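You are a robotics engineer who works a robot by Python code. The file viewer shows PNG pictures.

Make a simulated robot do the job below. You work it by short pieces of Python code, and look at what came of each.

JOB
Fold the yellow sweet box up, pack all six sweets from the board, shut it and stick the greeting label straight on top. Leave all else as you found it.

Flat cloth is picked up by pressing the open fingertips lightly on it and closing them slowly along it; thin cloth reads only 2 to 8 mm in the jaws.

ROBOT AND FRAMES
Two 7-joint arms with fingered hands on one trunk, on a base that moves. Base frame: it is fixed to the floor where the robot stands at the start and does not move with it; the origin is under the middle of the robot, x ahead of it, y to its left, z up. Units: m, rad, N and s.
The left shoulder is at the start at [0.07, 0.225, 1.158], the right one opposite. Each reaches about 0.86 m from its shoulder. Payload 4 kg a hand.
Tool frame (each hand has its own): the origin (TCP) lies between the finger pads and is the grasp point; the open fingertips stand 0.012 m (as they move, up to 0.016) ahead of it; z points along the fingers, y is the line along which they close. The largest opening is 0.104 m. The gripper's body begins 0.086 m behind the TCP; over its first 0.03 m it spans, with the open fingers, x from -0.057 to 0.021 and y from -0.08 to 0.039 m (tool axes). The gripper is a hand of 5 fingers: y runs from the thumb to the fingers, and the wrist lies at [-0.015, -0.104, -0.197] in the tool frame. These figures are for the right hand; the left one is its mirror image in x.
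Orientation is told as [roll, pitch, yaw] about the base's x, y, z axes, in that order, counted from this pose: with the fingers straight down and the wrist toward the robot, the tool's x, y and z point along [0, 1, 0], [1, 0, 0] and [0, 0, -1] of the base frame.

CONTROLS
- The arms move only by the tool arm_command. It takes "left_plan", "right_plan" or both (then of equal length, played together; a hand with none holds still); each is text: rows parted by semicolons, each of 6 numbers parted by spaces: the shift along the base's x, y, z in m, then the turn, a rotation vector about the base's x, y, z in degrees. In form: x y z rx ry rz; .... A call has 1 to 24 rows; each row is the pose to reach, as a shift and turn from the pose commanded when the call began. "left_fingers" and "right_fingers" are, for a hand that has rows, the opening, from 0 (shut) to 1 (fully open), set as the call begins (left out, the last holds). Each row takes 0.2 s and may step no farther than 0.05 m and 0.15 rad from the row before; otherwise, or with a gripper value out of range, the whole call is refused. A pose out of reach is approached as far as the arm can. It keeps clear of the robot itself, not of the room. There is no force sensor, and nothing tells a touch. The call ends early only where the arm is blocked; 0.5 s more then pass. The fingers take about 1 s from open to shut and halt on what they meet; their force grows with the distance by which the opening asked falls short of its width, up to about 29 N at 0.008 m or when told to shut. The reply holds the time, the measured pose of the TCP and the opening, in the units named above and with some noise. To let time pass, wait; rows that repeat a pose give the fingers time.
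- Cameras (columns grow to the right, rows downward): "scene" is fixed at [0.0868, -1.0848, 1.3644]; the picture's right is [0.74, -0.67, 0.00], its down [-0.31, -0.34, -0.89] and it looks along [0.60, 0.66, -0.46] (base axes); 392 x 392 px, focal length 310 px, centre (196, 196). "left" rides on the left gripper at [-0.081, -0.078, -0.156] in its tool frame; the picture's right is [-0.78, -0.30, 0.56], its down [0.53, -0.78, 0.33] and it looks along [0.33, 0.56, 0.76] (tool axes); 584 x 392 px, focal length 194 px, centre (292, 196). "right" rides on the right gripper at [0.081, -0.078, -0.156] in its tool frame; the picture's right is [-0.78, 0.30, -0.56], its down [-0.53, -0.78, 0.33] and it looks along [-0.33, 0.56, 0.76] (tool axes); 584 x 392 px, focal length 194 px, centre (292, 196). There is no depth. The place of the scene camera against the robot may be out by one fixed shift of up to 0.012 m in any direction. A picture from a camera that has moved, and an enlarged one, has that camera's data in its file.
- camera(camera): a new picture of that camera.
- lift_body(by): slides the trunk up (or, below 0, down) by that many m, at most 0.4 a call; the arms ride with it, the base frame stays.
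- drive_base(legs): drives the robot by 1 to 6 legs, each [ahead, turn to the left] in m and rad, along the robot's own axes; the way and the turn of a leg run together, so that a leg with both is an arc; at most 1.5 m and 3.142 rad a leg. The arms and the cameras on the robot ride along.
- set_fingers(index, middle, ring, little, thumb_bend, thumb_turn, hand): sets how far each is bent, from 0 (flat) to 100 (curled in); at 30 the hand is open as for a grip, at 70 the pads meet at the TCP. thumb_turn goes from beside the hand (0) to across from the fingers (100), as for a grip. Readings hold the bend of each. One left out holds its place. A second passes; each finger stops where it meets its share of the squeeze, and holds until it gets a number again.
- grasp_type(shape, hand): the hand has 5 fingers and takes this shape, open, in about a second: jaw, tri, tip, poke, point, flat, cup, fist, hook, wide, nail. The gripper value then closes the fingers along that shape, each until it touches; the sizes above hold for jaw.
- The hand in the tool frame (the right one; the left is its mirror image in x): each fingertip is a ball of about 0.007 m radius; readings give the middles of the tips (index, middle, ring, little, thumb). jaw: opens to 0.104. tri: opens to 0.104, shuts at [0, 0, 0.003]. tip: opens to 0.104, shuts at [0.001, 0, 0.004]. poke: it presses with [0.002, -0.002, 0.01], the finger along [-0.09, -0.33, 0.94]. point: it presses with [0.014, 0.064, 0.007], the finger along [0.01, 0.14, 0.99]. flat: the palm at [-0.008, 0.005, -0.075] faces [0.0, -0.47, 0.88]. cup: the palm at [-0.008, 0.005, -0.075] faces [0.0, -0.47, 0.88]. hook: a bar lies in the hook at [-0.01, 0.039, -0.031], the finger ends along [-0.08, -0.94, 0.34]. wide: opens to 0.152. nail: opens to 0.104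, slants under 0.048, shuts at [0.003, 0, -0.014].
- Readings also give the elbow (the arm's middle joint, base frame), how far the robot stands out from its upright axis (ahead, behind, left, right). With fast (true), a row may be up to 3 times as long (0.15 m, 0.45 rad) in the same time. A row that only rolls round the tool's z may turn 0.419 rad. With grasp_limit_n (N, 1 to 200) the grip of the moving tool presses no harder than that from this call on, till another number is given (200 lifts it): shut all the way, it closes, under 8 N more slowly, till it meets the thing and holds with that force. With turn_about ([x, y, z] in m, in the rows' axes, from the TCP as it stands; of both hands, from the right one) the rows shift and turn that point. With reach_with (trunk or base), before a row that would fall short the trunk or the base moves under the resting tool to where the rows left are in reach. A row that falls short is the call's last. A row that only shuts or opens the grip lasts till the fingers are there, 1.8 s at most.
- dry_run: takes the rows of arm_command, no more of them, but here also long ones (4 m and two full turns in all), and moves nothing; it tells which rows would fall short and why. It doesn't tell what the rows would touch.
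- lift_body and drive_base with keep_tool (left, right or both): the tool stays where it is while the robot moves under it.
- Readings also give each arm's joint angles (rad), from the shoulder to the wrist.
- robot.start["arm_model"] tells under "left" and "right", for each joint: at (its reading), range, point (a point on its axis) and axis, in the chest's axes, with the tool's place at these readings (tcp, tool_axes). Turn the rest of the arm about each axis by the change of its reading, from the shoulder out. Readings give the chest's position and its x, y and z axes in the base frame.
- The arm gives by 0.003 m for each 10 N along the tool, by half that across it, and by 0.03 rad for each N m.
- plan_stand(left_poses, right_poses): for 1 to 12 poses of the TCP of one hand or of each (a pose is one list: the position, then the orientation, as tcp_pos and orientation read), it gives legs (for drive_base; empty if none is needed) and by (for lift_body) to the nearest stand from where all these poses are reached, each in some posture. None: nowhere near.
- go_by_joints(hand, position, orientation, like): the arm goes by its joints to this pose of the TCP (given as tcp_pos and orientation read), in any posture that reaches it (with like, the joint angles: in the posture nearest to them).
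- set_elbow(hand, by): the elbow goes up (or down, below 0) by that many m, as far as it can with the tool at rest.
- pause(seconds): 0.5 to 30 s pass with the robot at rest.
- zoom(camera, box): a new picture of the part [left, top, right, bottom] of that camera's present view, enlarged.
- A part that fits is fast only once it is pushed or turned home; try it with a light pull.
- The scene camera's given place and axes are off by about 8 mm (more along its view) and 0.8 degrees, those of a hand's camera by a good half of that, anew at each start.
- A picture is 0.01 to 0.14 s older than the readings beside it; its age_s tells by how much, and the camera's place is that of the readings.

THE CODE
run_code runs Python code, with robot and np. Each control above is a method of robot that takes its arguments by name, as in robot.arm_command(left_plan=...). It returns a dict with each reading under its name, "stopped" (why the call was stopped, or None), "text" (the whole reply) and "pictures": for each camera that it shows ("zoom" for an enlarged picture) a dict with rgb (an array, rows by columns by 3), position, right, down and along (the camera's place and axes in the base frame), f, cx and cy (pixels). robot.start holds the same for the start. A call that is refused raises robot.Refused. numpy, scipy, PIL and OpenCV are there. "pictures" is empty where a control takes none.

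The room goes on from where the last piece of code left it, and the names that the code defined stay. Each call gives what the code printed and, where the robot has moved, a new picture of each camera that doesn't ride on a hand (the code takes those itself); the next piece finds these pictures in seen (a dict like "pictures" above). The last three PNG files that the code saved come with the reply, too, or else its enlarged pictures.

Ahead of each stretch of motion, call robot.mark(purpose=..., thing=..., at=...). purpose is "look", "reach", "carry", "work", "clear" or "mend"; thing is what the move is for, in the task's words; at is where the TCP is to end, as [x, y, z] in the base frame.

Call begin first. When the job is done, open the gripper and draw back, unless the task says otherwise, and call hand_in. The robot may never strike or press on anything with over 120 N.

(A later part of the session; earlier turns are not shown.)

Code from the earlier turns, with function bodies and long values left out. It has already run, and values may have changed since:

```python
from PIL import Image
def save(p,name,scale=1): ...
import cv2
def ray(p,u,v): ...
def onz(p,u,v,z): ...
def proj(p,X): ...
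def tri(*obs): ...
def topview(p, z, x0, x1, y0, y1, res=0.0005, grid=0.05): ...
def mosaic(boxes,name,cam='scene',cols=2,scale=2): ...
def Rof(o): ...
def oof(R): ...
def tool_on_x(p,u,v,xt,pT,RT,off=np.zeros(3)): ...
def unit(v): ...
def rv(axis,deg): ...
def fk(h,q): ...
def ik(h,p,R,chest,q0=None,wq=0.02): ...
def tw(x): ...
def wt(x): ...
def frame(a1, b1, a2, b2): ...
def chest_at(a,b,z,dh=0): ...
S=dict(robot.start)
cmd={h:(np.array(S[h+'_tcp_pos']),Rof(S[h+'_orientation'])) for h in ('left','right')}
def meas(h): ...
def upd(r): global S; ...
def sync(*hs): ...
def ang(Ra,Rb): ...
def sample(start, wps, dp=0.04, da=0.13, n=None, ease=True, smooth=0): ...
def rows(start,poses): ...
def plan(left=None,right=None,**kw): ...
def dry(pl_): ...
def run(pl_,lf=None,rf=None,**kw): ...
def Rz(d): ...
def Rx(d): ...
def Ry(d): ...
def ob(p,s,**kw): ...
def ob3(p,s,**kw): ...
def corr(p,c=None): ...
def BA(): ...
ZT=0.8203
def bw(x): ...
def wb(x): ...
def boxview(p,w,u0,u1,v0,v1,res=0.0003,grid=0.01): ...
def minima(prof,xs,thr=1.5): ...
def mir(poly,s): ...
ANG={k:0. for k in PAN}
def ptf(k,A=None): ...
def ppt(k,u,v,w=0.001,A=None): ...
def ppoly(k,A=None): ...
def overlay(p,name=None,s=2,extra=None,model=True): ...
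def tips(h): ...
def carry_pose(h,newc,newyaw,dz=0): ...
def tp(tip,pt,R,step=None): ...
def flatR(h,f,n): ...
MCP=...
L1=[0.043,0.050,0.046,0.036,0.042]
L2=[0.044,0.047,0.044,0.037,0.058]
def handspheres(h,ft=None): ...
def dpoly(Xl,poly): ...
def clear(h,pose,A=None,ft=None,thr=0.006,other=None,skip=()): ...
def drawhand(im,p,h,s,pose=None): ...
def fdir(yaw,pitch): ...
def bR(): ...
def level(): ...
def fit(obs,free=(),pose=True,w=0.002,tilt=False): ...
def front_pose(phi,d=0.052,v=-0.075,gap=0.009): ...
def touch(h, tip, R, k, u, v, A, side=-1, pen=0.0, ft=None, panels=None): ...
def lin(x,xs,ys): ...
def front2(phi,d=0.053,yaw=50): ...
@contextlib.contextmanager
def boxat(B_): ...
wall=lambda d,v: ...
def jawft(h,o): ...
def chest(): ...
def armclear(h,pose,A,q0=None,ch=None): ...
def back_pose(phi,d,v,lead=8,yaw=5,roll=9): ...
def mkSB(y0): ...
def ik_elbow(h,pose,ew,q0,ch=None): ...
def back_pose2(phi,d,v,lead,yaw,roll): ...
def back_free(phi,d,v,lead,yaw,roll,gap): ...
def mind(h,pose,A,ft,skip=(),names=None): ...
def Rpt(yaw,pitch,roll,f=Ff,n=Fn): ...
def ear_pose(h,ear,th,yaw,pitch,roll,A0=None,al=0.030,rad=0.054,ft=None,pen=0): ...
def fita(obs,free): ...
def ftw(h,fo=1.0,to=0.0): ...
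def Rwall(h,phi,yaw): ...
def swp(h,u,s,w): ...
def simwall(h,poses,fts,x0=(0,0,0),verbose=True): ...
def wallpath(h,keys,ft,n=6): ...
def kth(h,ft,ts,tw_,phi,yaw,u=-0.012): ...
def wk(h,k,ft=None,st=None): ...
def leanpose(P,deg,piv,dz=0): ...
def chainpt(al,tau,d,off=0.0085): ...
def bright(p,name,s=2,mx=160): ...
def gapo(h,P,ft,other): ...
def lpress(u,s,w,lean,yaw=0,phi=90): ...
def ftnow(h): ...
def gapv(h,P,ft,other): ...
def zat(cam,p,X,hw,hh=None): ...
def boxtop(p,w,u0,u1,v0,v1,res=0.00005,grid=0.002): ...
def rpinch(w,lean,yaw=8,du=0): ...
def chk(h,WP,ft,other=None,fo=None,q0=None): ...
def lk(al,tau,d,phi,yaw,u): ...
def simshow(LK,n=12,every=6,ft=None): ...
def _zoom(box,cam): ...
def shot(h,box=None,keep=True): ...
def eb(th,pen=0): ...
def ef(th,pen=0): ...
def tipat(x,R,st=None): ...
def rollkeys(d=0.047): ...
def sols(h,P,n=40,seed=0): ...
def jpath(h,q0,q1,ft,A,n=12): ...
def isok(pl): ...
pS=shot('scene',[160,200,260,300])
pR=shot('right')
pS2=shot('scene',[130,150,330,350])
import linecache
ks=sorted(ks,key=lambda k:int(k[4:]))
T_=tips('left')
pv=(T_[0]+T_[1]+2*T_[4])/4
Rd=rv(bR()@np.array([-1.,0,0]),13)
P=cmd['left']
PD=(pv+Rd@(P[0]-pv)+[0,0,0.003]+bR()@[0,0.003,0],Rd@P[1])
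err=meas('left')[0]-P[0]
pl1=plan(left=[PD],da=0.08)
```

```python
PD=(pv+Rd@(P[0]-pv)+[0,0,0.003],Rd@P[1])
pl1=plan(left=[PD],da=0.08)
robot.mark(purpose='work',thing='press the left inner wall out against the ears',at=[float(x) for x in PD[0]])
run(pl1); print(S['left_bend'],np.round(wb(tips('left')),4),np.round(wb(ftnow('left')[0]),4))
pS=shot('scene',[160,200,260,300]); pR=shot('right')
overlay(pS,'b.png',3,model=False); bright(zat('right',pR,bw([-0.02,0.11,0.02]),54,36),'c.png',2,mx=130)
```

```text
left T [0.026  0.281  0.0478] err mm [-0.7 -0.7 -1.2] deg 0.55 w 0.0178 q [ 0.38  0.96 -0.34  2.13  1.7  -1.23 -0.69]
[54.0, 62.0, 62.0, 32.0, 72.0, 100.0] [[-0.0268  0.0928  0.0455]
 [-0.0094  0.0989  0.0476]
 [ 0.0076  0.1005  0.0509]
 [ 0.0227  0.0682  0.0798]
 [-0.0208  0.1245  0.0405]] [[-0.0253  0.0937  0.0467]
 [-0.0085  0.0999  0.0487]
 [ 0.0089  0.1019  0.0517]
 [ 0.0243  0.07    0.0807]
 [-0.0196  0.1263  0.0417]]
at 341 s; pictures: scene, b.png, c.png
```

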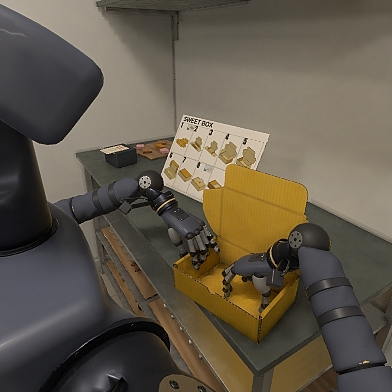

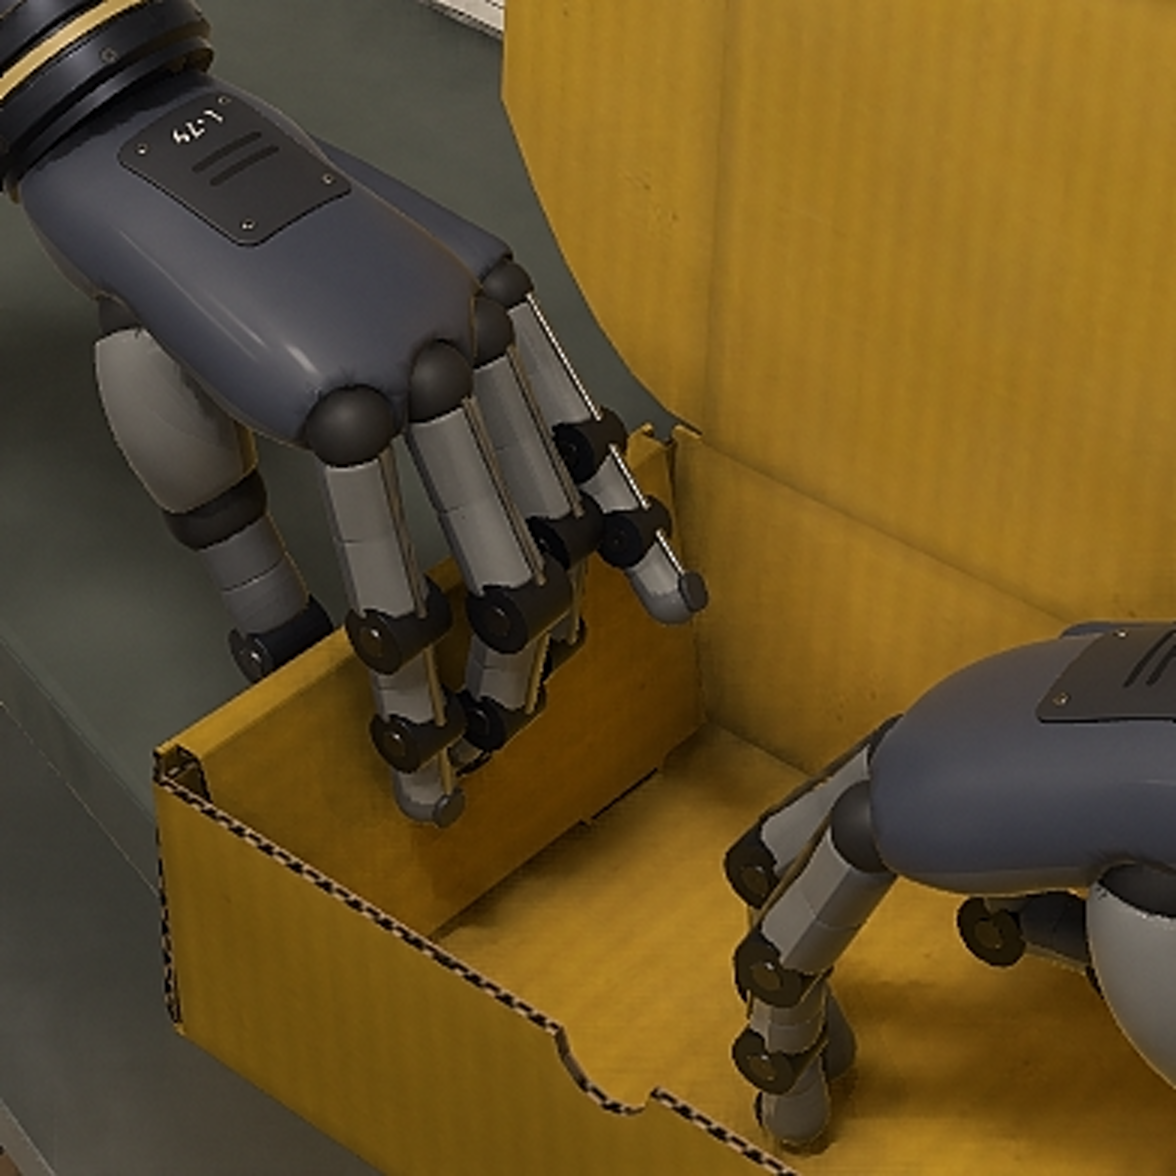

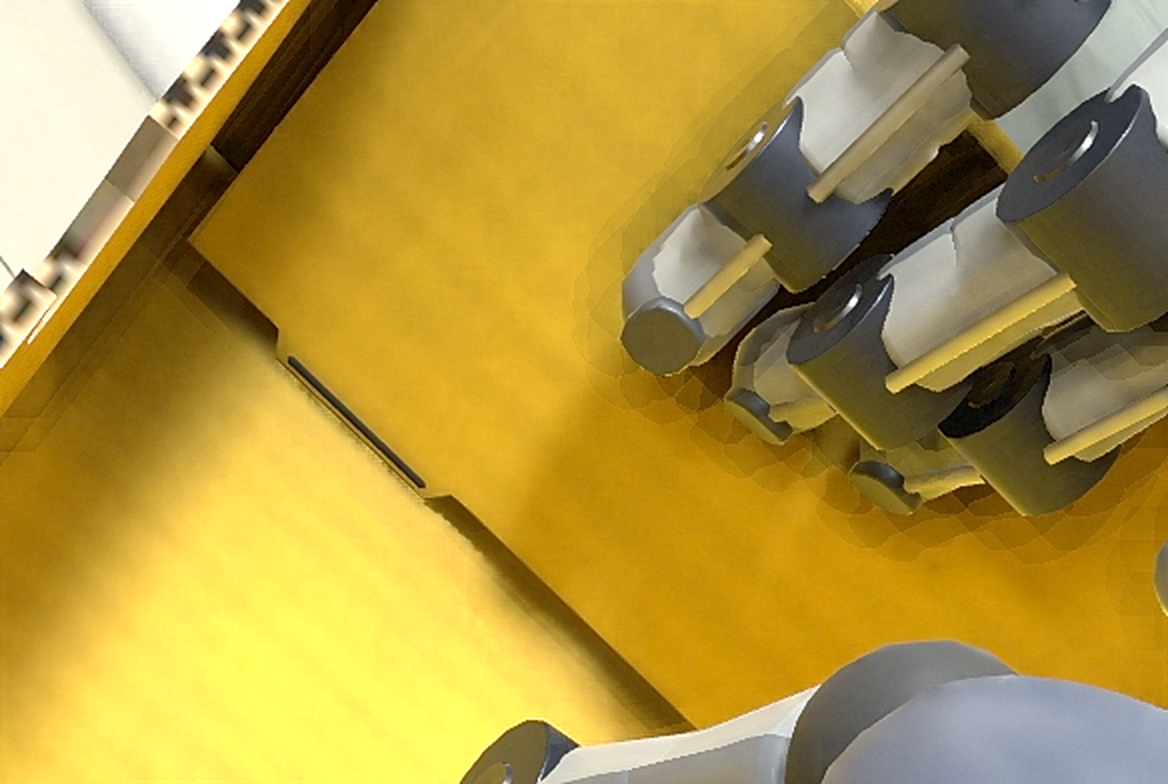

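```python
zR=zat('right',pR,bw([-0.02,0.11,0.02]),54,36)
for p,s,uvs in [(zR,2,[(276,352),(428,502)]),(pS,3,[(586,826),(660,775)])]:
    for uv in uvs: print(np.round(wb(onz(corr(p),uv[0]/s,uv[1]/s,ZT+0.002)),4))
zL=zat('left',shot('left'),bw([-0.07,0.115,0.07]),27,18); bright(zL,'a.png',2,mx=140)
zS=zat('scene',shot('scene'),bw([-0.075,0.115,0.07]),12); bright(zS,'b.png',2,mx=160)
ANG.update(topL=75,inL=98); overlay(zR,'c.png',2)
```

```text
[-0.0529  0.0956  0.002 ]
[-0.0258  0.0947  0.002 ]
[0.0275 0.0943 0.002 ]
[0.0523 0.0928 0.002 ]
at 341 s; pictures: a.png, b.png, c.png
```

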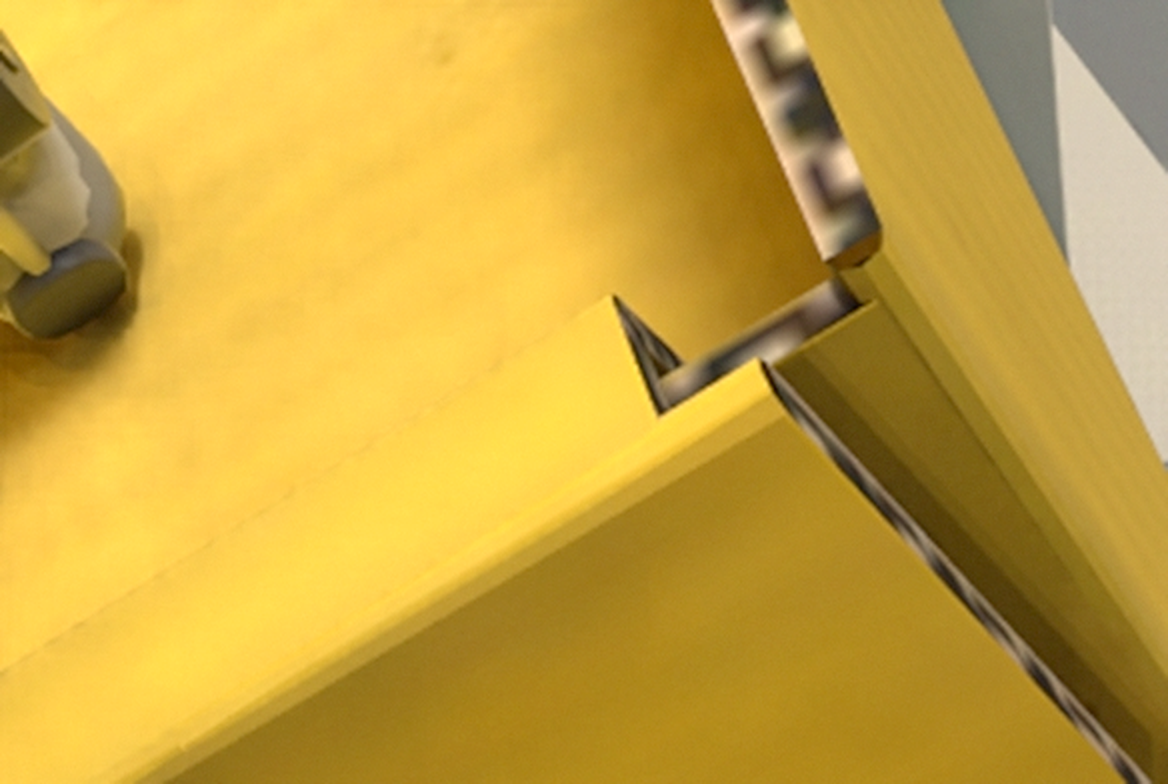

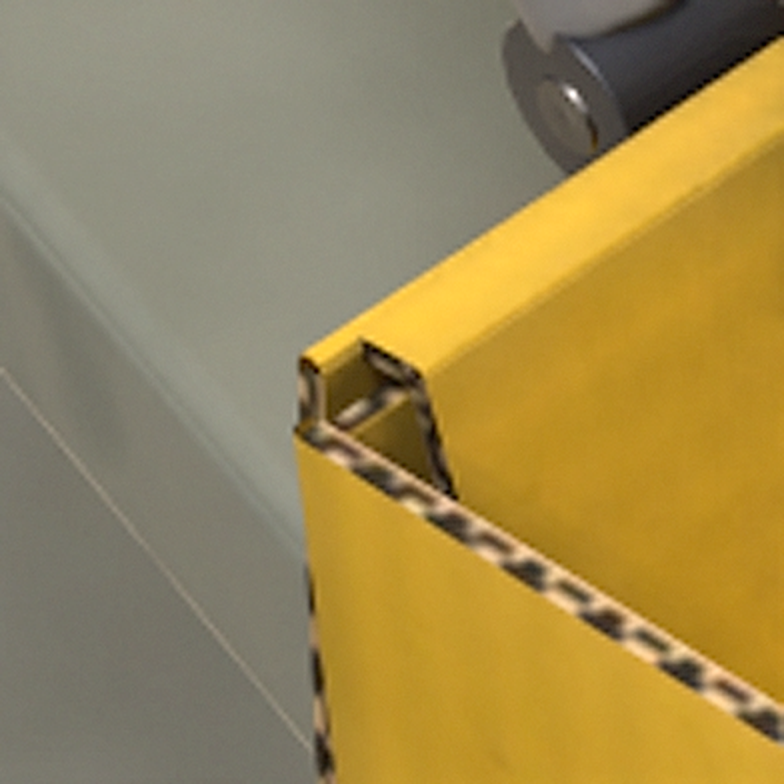

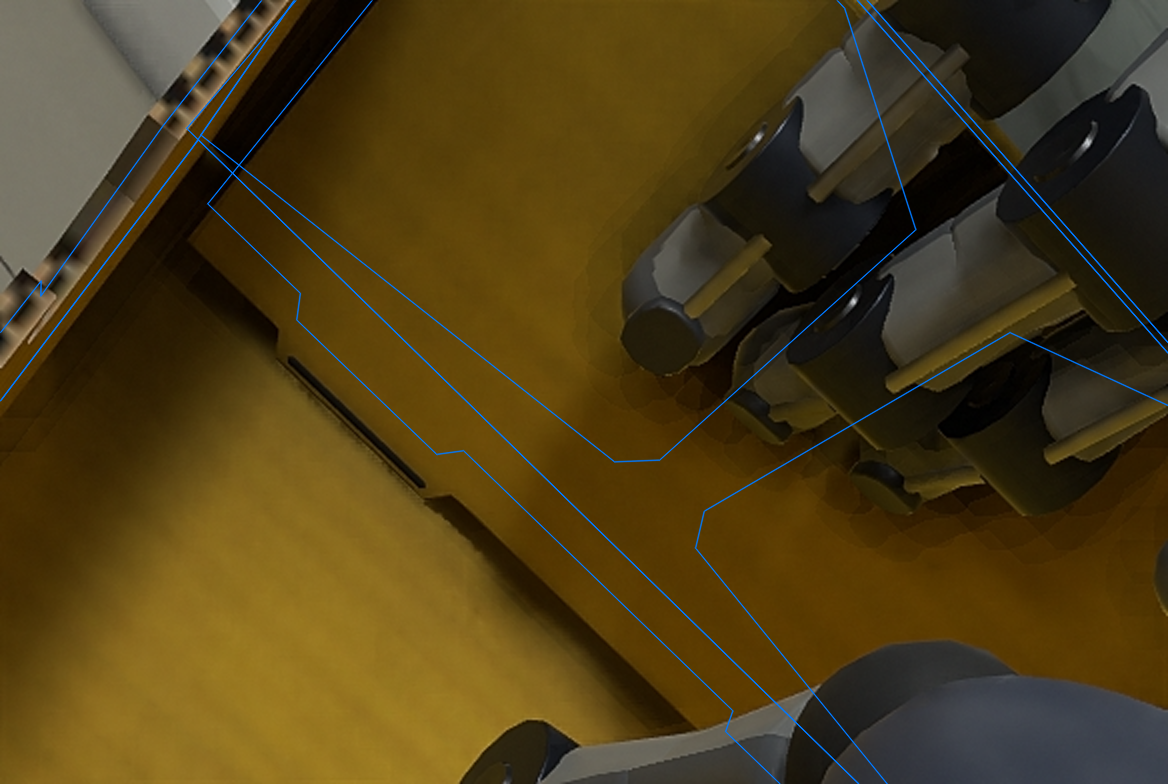

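```python
r=upd(robot.set_fingers(index=74,middle=74,ring=74,little=66,hand='left')); print(S['left_bend'],S['left_fingertips'],S['left_gripper_width'])
print(np.round(wb(tips('left')),4), wb(meas('left')[0])-wb(cmd['left'][0]))
pS=shot('scene',[160,200,260,300]); pR=shot('right'); zR=zat('right',pR,bw([-0.02,0.11,0.02]),54,36)
overlay(pS,'b.png',3,model=False); bright(zR,'c.png',2,mx=130)
zS=zat('scene',shot('scene'),bw([-0.075,0.115,0.07]),12); bright(zS,'a.png',2,mx=160)
```

```text
[62.0, 65.0, 65.0, 50.0, 68.0, 100.0] [[-0.0055, 0.013, 0.0059], [0.0098, 0.0145, 0.0037], [0.0285, 0.0138, 0.0001], [0.0489, 0.0315, -0.0092], [0.0, -0.0115, 0.0028]] 0.011
[[-0.0269  0.102   0.0457]
 [-0.0116  0.1015  0.0481]
 [ 0.0071  0.1036  0.0513]
 [ 0.0279  0.0896  0.065 ]
 [-0.022   0.1265  0.0418]] [-0.0012 -0.0004 -0.0013]
at 342 s; pictures: scene, b.png, c.png, a.png
```

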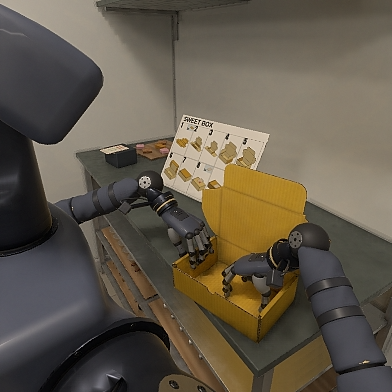

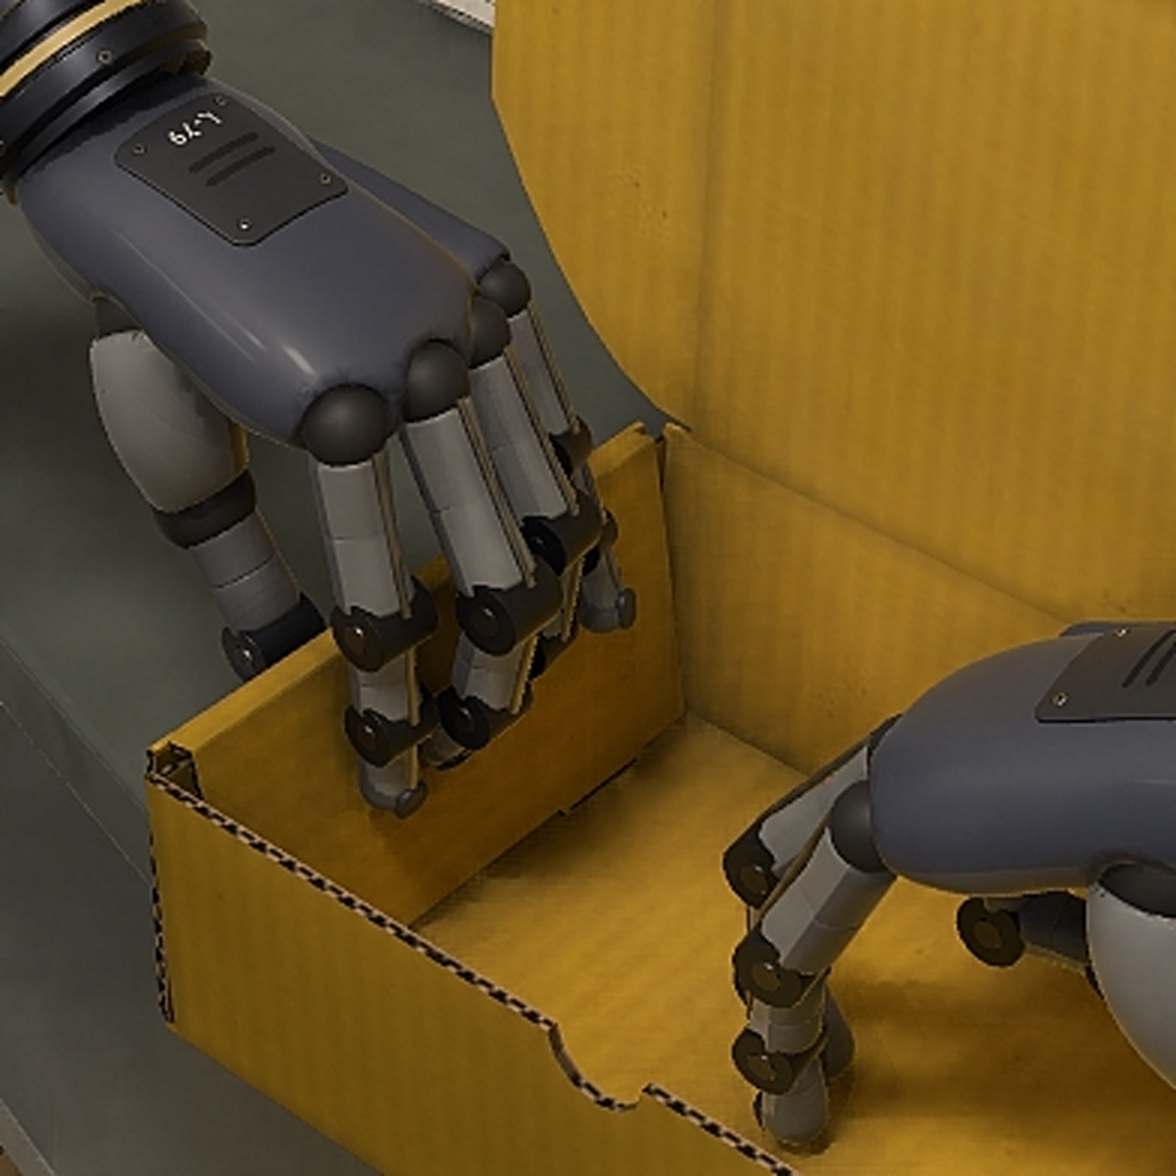

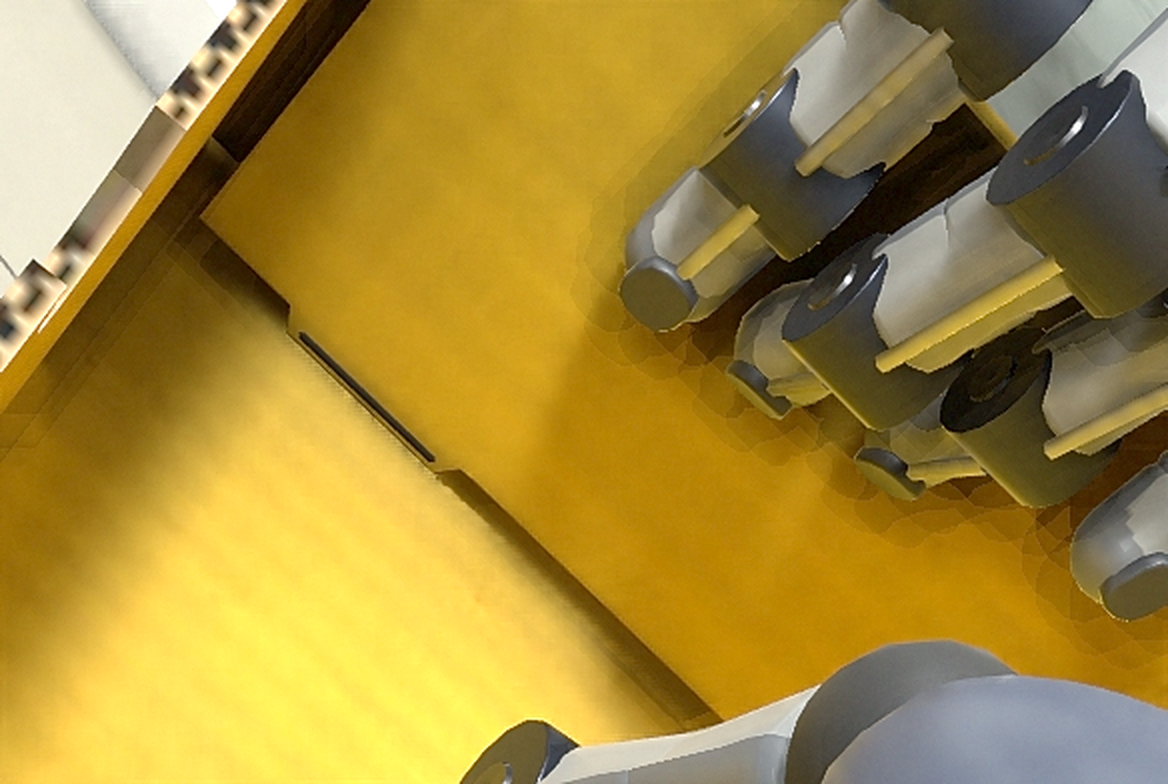

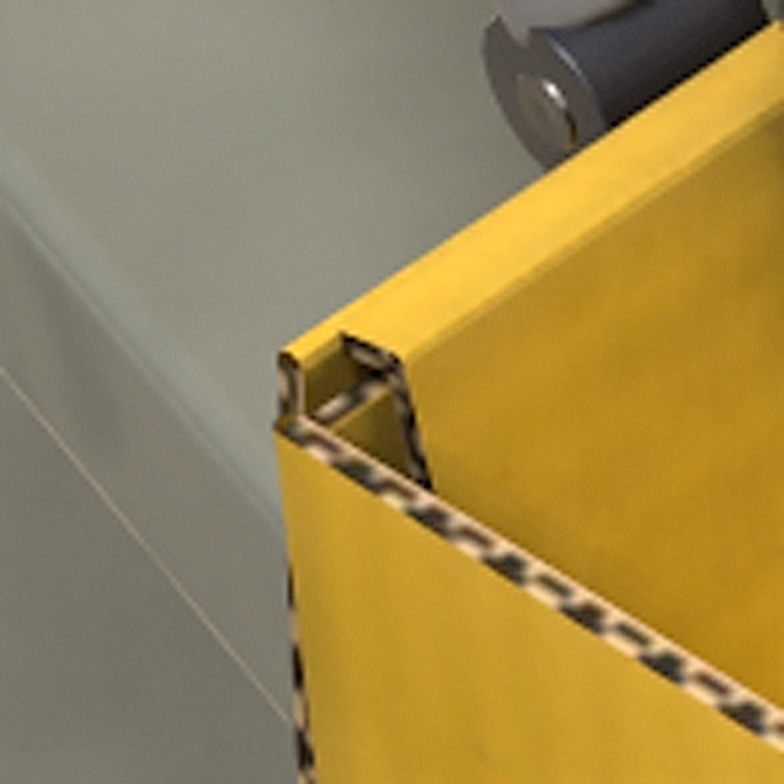

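```python
fit([(pS,3,{'frontL':(148,778),'cutFL':(165,1020),'notch':(622,1108),'flapL2':(492,97),'backL':(665,424),'outLf':(148,748)})],free=[])
N,X,r_=handspheres('left'); P=meas('left'); W=P[0]+X@P[1].T
im=overlay(pS,None,3,model=False); c=corr(pS)
for n,x,rr in zip(N,W,r_):
    if n in('cuff','cam'): continue
    uv=proj(c,x)*3; cv2.circle(im,tuple(np.round(uv).astype(int)),int(rr*c['f']/((x-c['position'])@c['along'])*3),(255,0,0) if n!='palm' else (0,255,0),1,cv2.LINE_AA)
Image.fromarray(im).save('a.png')
print(MCP,L1,L2)
FP=jawft('left',0.065); print(FP)
At={**ANG,'topL':80,'inL':100,'outL':90,'earFL':90,'earBL':90}
for phi in (74,68,62,56,50):
    for tw_ in (0.03,0.022,0.014):
        P=tp(FP[4],swp('left',-0.022,-0.0085,tw_),Rwall('left',phi,2)); N,X,r_=handspheres('left',FP); Xb=wb(P[0]+X@P[1].T)
        d=np.sqrt((Xb[:,1]-np.clip(Xb[:,1],0.1105,0.119))**2+(Xb[:,2]-0.0735)**2)-r_
        o={}
        for n,dd in zip(N,d): o[n]=min(o.get(n,1),dd)
        print(phi,tw_,np.round(wb(P[0]+P[1]@FP[1]),3),{k:int(round(v*1000)) for k,v in o.items() if v<0.012})
```

```text
box in table [0.0768 0.1767 0.    ] yaw rel 16.13 tilt [0. 0. 0.] {} res mm [('frontL', 1.1), ('cutFL', 2.1), ('notch', 4.7), ('flapL2', 0.7), ('backL', 1.4), ('outLf', 2.4)]
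[[ 0.008  0.024 -0.076]
 [-0.01   0.029 -0.078]
 [-0.027  0.027 -0.078]
 [-0.042  0.02  -0.076]
 [ 0.002 -0.028 -0.09 ]] [0.043, 0.05, 0.046, 0.036, 0.042] [0.044, 0.047, 0.044, 0.037, 0.058]
[[-0.006   0.0104  0.004 ]
 [ 0.011   0.0104  0.004 ]
 [ 0.0271  0.0114 -0.    ]
 [ 0.042   0.0133 -0.012 ]
 [-0.     -0.0114  0.003 ]]
74 0.03 [-0.01   0.106  0.035] {np.str_('ind1'): 8, np.str_('ind'): 7, np.str_('ring'): 9, np.str_('lit1'): 10, np.str_('lit'): 1}
74 0.022 [-0.01   0.106  0.027] {np.str_('ind1'): 4, np.str_('ind'): 8, np.str_('ring1'): 9, np.str_('lit1'): 6, np.str_('lit'): 3}
74 0.014 [-0.01   0.106  0.019] {np.str_('ind1'): 1, np.str_('ind'): 12, np.str_('mid1'): 7, np.str_('ring1'): 5, np.str_('lit1'): 0, np.str_('lit'): 5}
68 0.03 [-0.01   0.106  0.037] {np.str_('ind1'): 5, np.str_('ind'): 2, np.str_('mid'): 9, np.str_('ring1'): 11, np.str_('ring'): 5, np.str_('lit1'): 9, np.str_('lit'): -4}
68 0.022 [-0.01   0.106  0.029] {np.str_('ind1'): 1, np.str_('ind'): 3, np.str_('mid1'): 8, np.str_('mid'): 12, np.str_('ring1'): 6, np.str_('ring'): 7, np.str_('lit1'): 2, np.str_('lit'): -2}
68 0.014 [-0.01   0.106  0.021] {np.str_('ind1'): -3, np.str_('ind'): 6, np.str_('mid1'): 4, np.str_('ring1'): 1, np.str_('ring'): 9, np.str_('lit1'): -2, np.str_('lit'): -1}
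62 0.03 [-0.01   0.107  0.039] {np.str_('ind1'): 3, np.str_('ind'): -2, np.str_('mid1'): 11, np.str_('mid'): 4, np.str_('ring1'): 8, np.str_('ring'): 0, np.str_('lit1'): 10, np.str_('lit'): -8}
62 0.022 [-0.01   0.107  0.031] {np.str_('ind1'): -2, np.str_('ind'): -2, np.str_('mid1'): 5, np.str_('mid'): 6, np.str_('ring1'): 3, np.str_('ring'): 1, np.str_('lit1'): 2, np.str_('lit'): -6}
62 0.014 [-0.01   0.107  0.023] {np.str_('ind1'): -7, np.str_('ind'): 0, np.str_('mid1'): 0, np.str_('mid'): 8, np.str_('ring1'): -3, np.str_('ring'): 3, np.str_('lit1'): -6, np.str_('lit'): -6}
56 0.03 [-0.01   0.108  0.041] {np.str_('ind1'): 3, np.str_('ind'): -5, np.str_('mid1'): 9, np.str_('mid'): -1, np.str_('ring1'): 8, np.str_('ring'): -5, np.str_('lit1'): 11, np.str_('lit'): -7}
56 0.022 [-0.01   0.108  0.033] {np.str_('ind1'): -5, np.str_('ind'): -5, np.str_('mid1'): 3, np.str_('mid'): 1, np.str_('ring1'): 0, np.str_('ring'): -4, np.str_('lit1'): 3, np.str_('lit'): -8}
56 0.014 [-0.01   0.108  0.025] {np.str_('ind1'): -6, np.str_('ind'): -4, np.str_('mid1'): -3, np.str_('mid'): 2, np.str_('ring1'): -4, np.str_('ring'): -4, np.str_('lit1'): -5, np.str_('lit'): -6}
50 0.03 [-0.01   0.11   0.043] {np.str_('ind1'): 5, np.str_('ind'): -7, np.str_('mid1'): 9, np.str_('mid'): -5, np.str_('ring1'): 9, np.str_('ring'): -5, np.str_('lit'): -5}
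50 0.022 [-0.01   0.11   0.035] {np.str_('ind1'): -3, np.str_('ind'): -6, np.str_('mid1'): 1, np.str_('mid'): -5, np.str_('ring1'): 1, np.str_('ring'): -6, np.str_('lit1'): 5, np.str_('lit'): -6}
50 0.014 [-0.01   0.11   0.027] {np.str_('ind1'): -6, np.str_('ind'): -6, np.str_('mid1'): -4, np.str_('mid'): -4, np.str_('ring1'): -7, np.str_('ring'): -7, np.str_('lit1'): -3, np.str_('lit'): -5}
at 342 s; pictures: a.png
```

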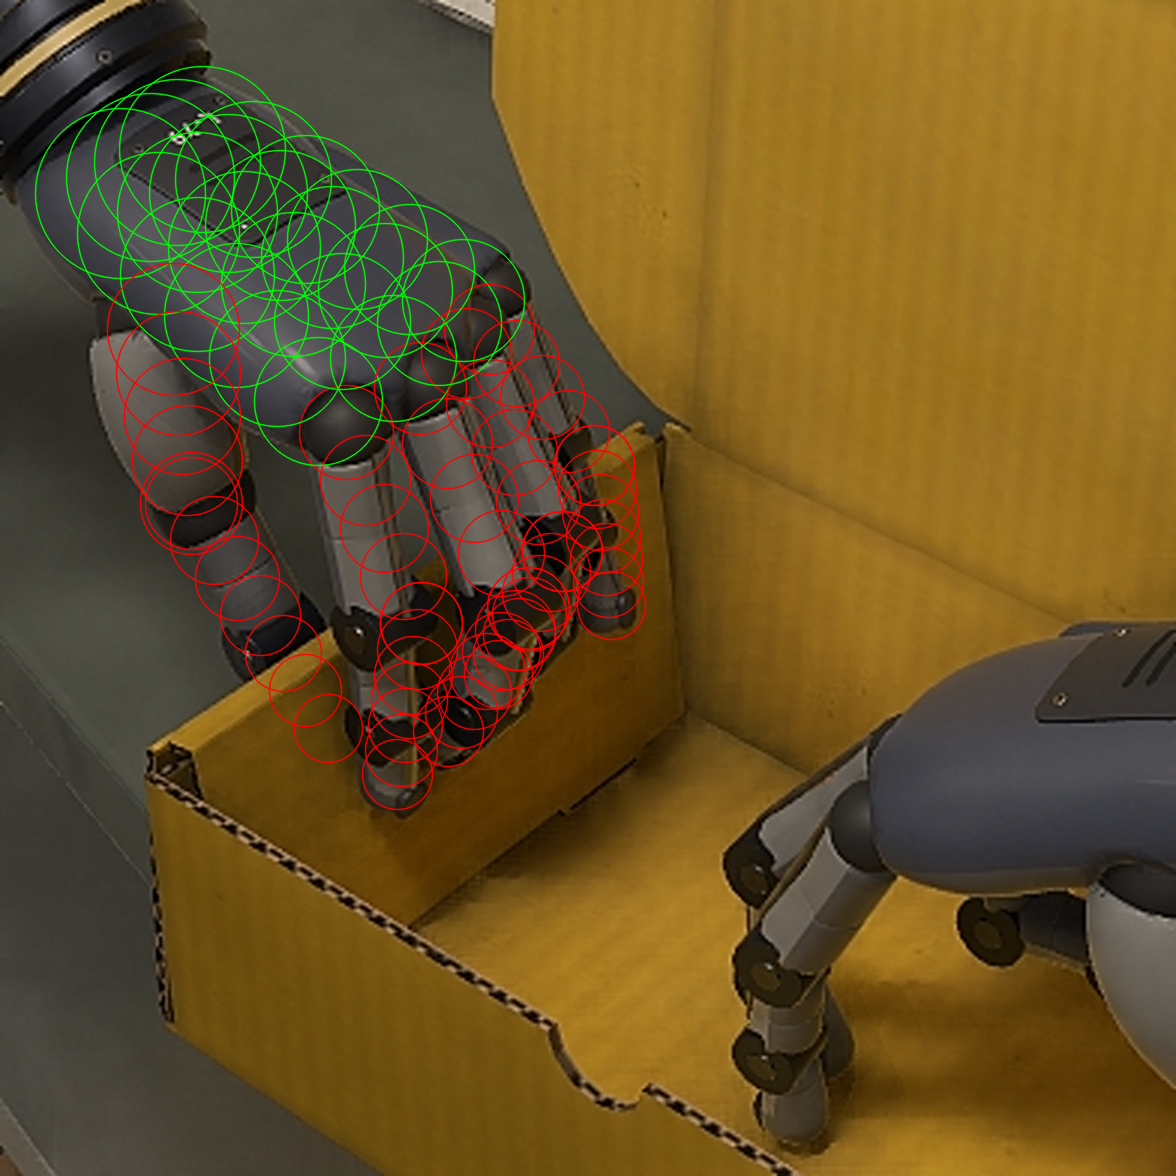

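```python
FL=np.array(S['left_fingertips']); T_=tips('left'); th=wb(T_[4]); print(th)
def lp(w,phi,dv=0.0,lean=0,yaw=2,du=0):
    R=rv(bR()@np.array([0,-1.,0]),lean)@Rwall('left',phi,yaw); return tp(FL[4],bw([th[0]+du,0.1262+dv,w]),R)
wl=[lp(0.018,90)+(0.012,),lp(0.021,83)+(0.012,)]
pl1=plan(left=wl,da=0.11)
for P in pl1['left']: print(np.round(wb(P[0]+FL@P[1].T)[[0,1,4]],3).tolist(),clear('left',P,At,FL,thr=0.003,skip=('inL','outL','earFL','earBL')),gapo('left',P,FL,meas('right')))
ok=isok(pl1); print(ok)
if ok[0]:
    robot.mark(purpose='work',thing='press the left inner wall out against the ears',at=[float(x) for x in wl[-1][0]])
    run(pl1); print(S['left_bend'],np.round(wb(tips('left')),4))
    r=upd(robot.set_fingers(index=74,middle=74,ring=74,hand='left')); print(S['left_bend'],S['left_fingertips'],S['left_gripper_width']); print(np.round(wb(tips('left')),4))
    pS=shot('scene',[160,200,260,300]); pR=shot('right'); zR=zat('right',pR,bw([-0.02,0.11,0.02]),54,36)
    overlay(pS,'b.png',3,model=False); bright(zR,'c.png',2,mx=130)
    zS=zat('scene',shot('scene'),bw([-0.075,0.115,0.07]),12); bright(zS,'a.png',2,mx=160)
```

```text
[-0.0205  0.1246  0.0418]
[[-0.024, 0.101, 0.041], [-0.009, 0.1, 0.044], [-0.02, 0.125, 0.039]]  mid1-mid1 46
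[[-0.025, 0.101, 0.03], [-0.009, 0.1, 0.032], [-0.02, 0.126, 0.03]]  mid1-mid1 38
[[-0.025, 0.101, 0.018], [-0.01, 0.1, 0.02], [-0.02, 0.126, 0.021]]  mid1-mid1 32
[[-0.025, 0.101, 0.018], [-0.01, 0.101, 0.021], [-0.02, 0.126, 0.02]]  mid1-mid1 34
[[-0.025, 0.101, 0.021], [-0.01, 0.101, 0.023], [-0.02, 0.126, 0.021]]  mid1-mid1 36
(True, 'every row is in reach')
left T [0.027  0.2782 0.0367] err mm [ 1.6 -3.6 11.5] deg 1.58 w 0.0132 q [ 0.48  0.94 -0.45  2.15  1.56 -1.29 -0.59]
[62.0, 67.0, 67.0, 60.0, 70.0, 100.0] [[-0.0246  0.0974  0.0324]
 [-0.0096  0.0995  0.036 ]
 [ 0.0089  0.1002  0.0404]
 [ 0.0253  0.0924  0.0504]
 [-0.0186  0.1245  0.0299]]
[63.0, 68.0, 69.0, 66.0, 69.0, 100.0] [[-0.0061, 0.0123, 0.0059], [0.0112, 0.012, 0.0019], [0.0287, 0.0112, -0.0021], [0.0422, 0.0149, -0.0126], [0.0012, -0.0142, 0.0037]] 0.0127
[[-0.0264  0.0979  0.0307]
 [-0.0092  0.0992  0.0351]
 [ 0.0081  0.101   0.0395]
 [ 0.0214  0.0991  0.0507]
 [-0.0197  0.1247  0.0296]]
at 344 s; pictures: scene, b.png, c.png, a.png
```

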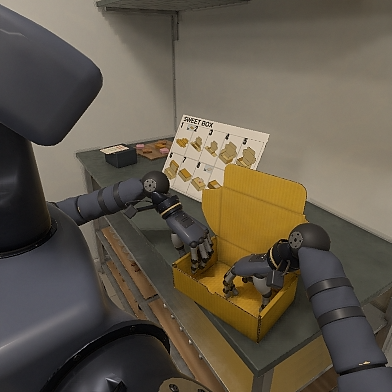

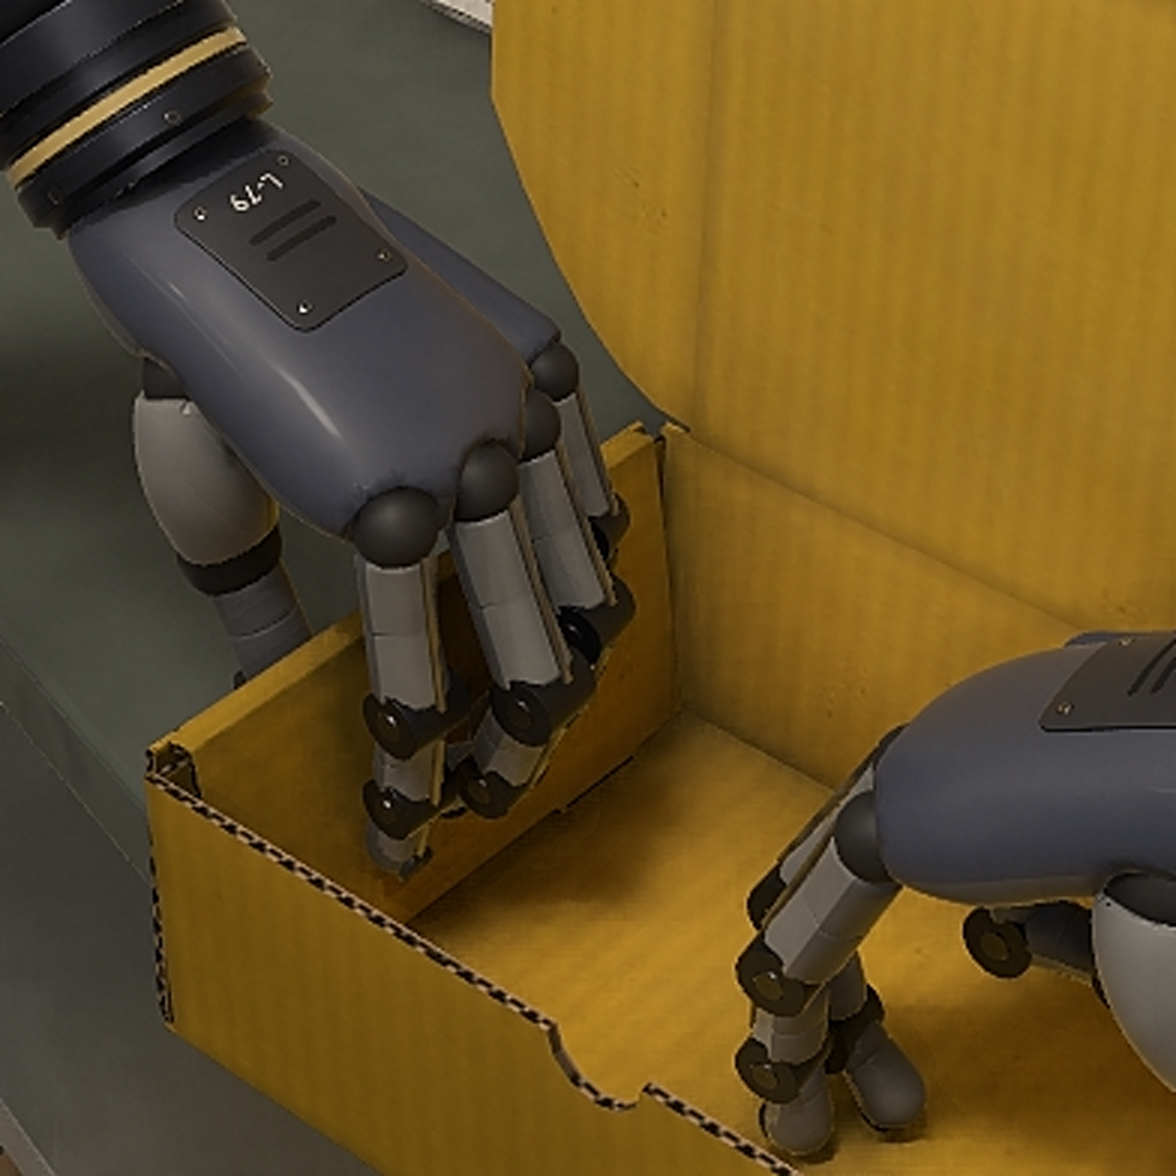

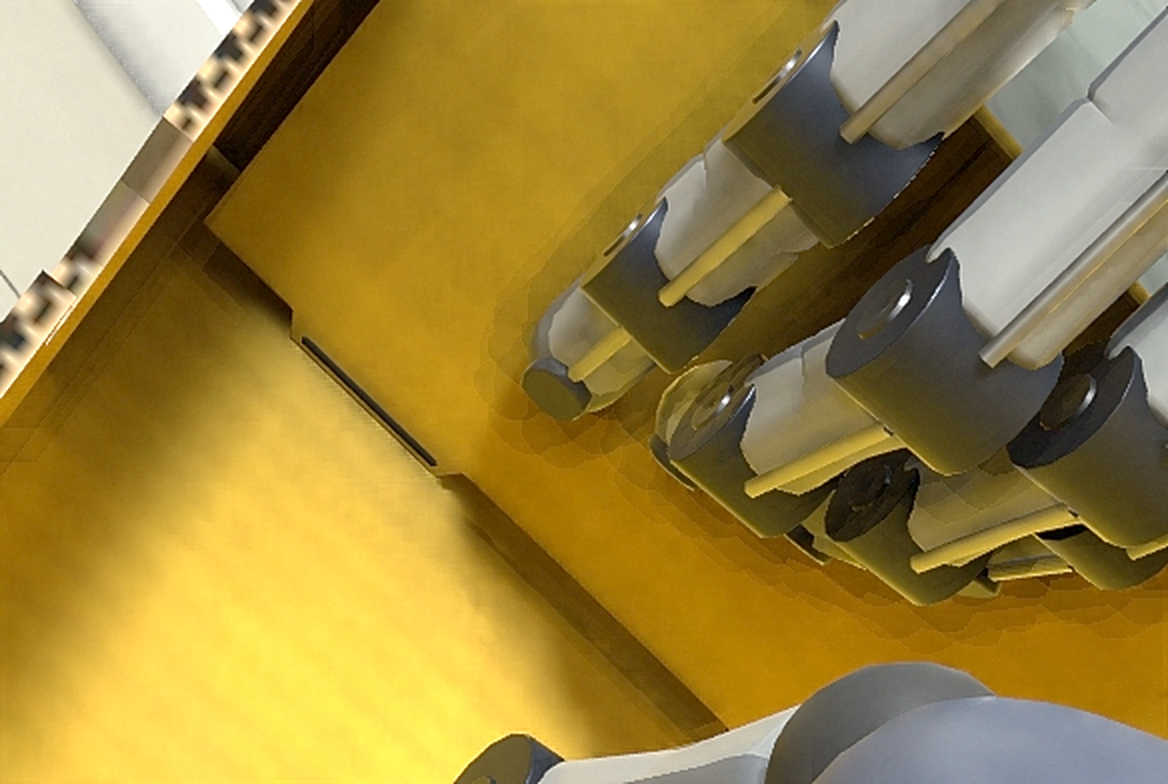

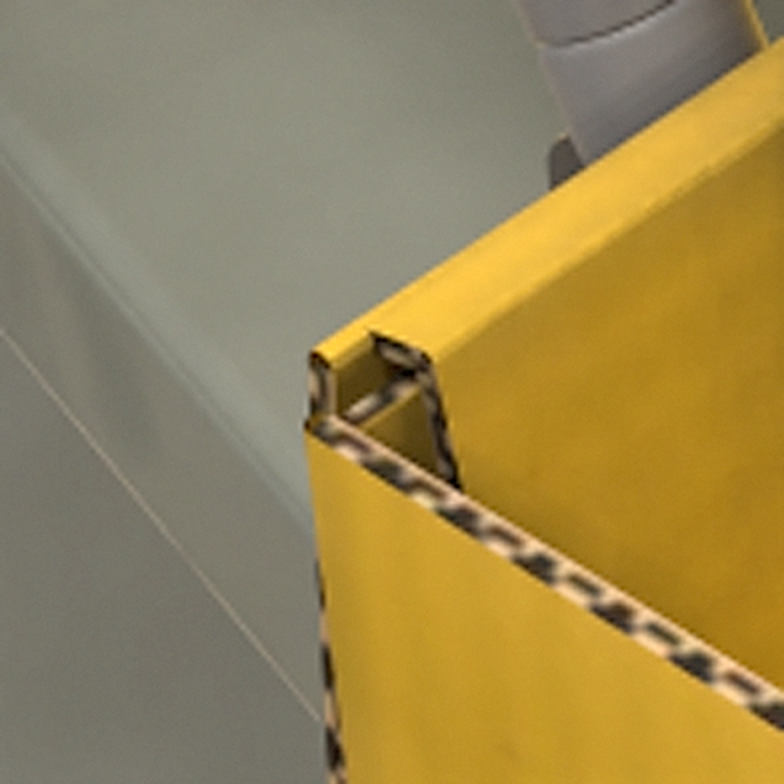

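```python
print(S['right_bend'],np.round(wb(tips('right')),4))
FL=np.array(S['left_fingertips']); th=wb(tips('left')[4])
wl=[lp(0.030,83,dv=-0.0015)+(0.012,),lp(0.034,71,dv=-0.0015)+(0.012,)]
pl1=plan(left=wl,da=0.08)
ok=isok(pl1); print(ok,len(pl1['left']))
if ok[0]:
    run(pl1); print(S['left_bend'],np.round(wb(tips('left')),4),S['left_gripper_width'])
    pS=shot('scene',[160,200,260,300]); pR=shot('right'); zR=zat('right',pR,bw([-0.02,0.11,0.02]),54,36)
    overlay(pS,'b.png',3,model=False); bright(zR,'c.png',2,mx=130)
    zS=zat('scene',shot('scene'),bw([-0.075,0.115,0.07]),12); bright(zS,'a.png',2,mx=160)
```

```text
[42.0, 51.0, 97.0, 100.0, 45.0, 98.0] [[-0.0156 -0.0005  0.0093]
 [ 0.0013 -0.0103  0.0115]
 [ 0.0229 -0.0582  0.0699]
 [ 0.031  -0.0513  0.0803]
 [-0.0045 -0.0861  0.0105]]
(True, 'every row is in reach') 5
left T [0.0237 0.2794 0.0396] err mm [-2.2  0.3 -2.5] deg 0.71 w 0.0068 q [ 0.32  0.96 -0.32  2.12  1.74 -1.17 -0.77]
[70.0, 70.0, 70.0, 66.0, 70.0, 100.0] [[-0.0285  0.104   0.0383]
 [-0.0105  0.1058  0.0397]
 [ 0.0072  0.1071  0.0439]
 [ 0.0205  0.1037  0.0561]
 [-0.0216  0.1243  0.03  ]] 0.0068
at 346 s; pictures: scene, b.png, c.png, a.png
```

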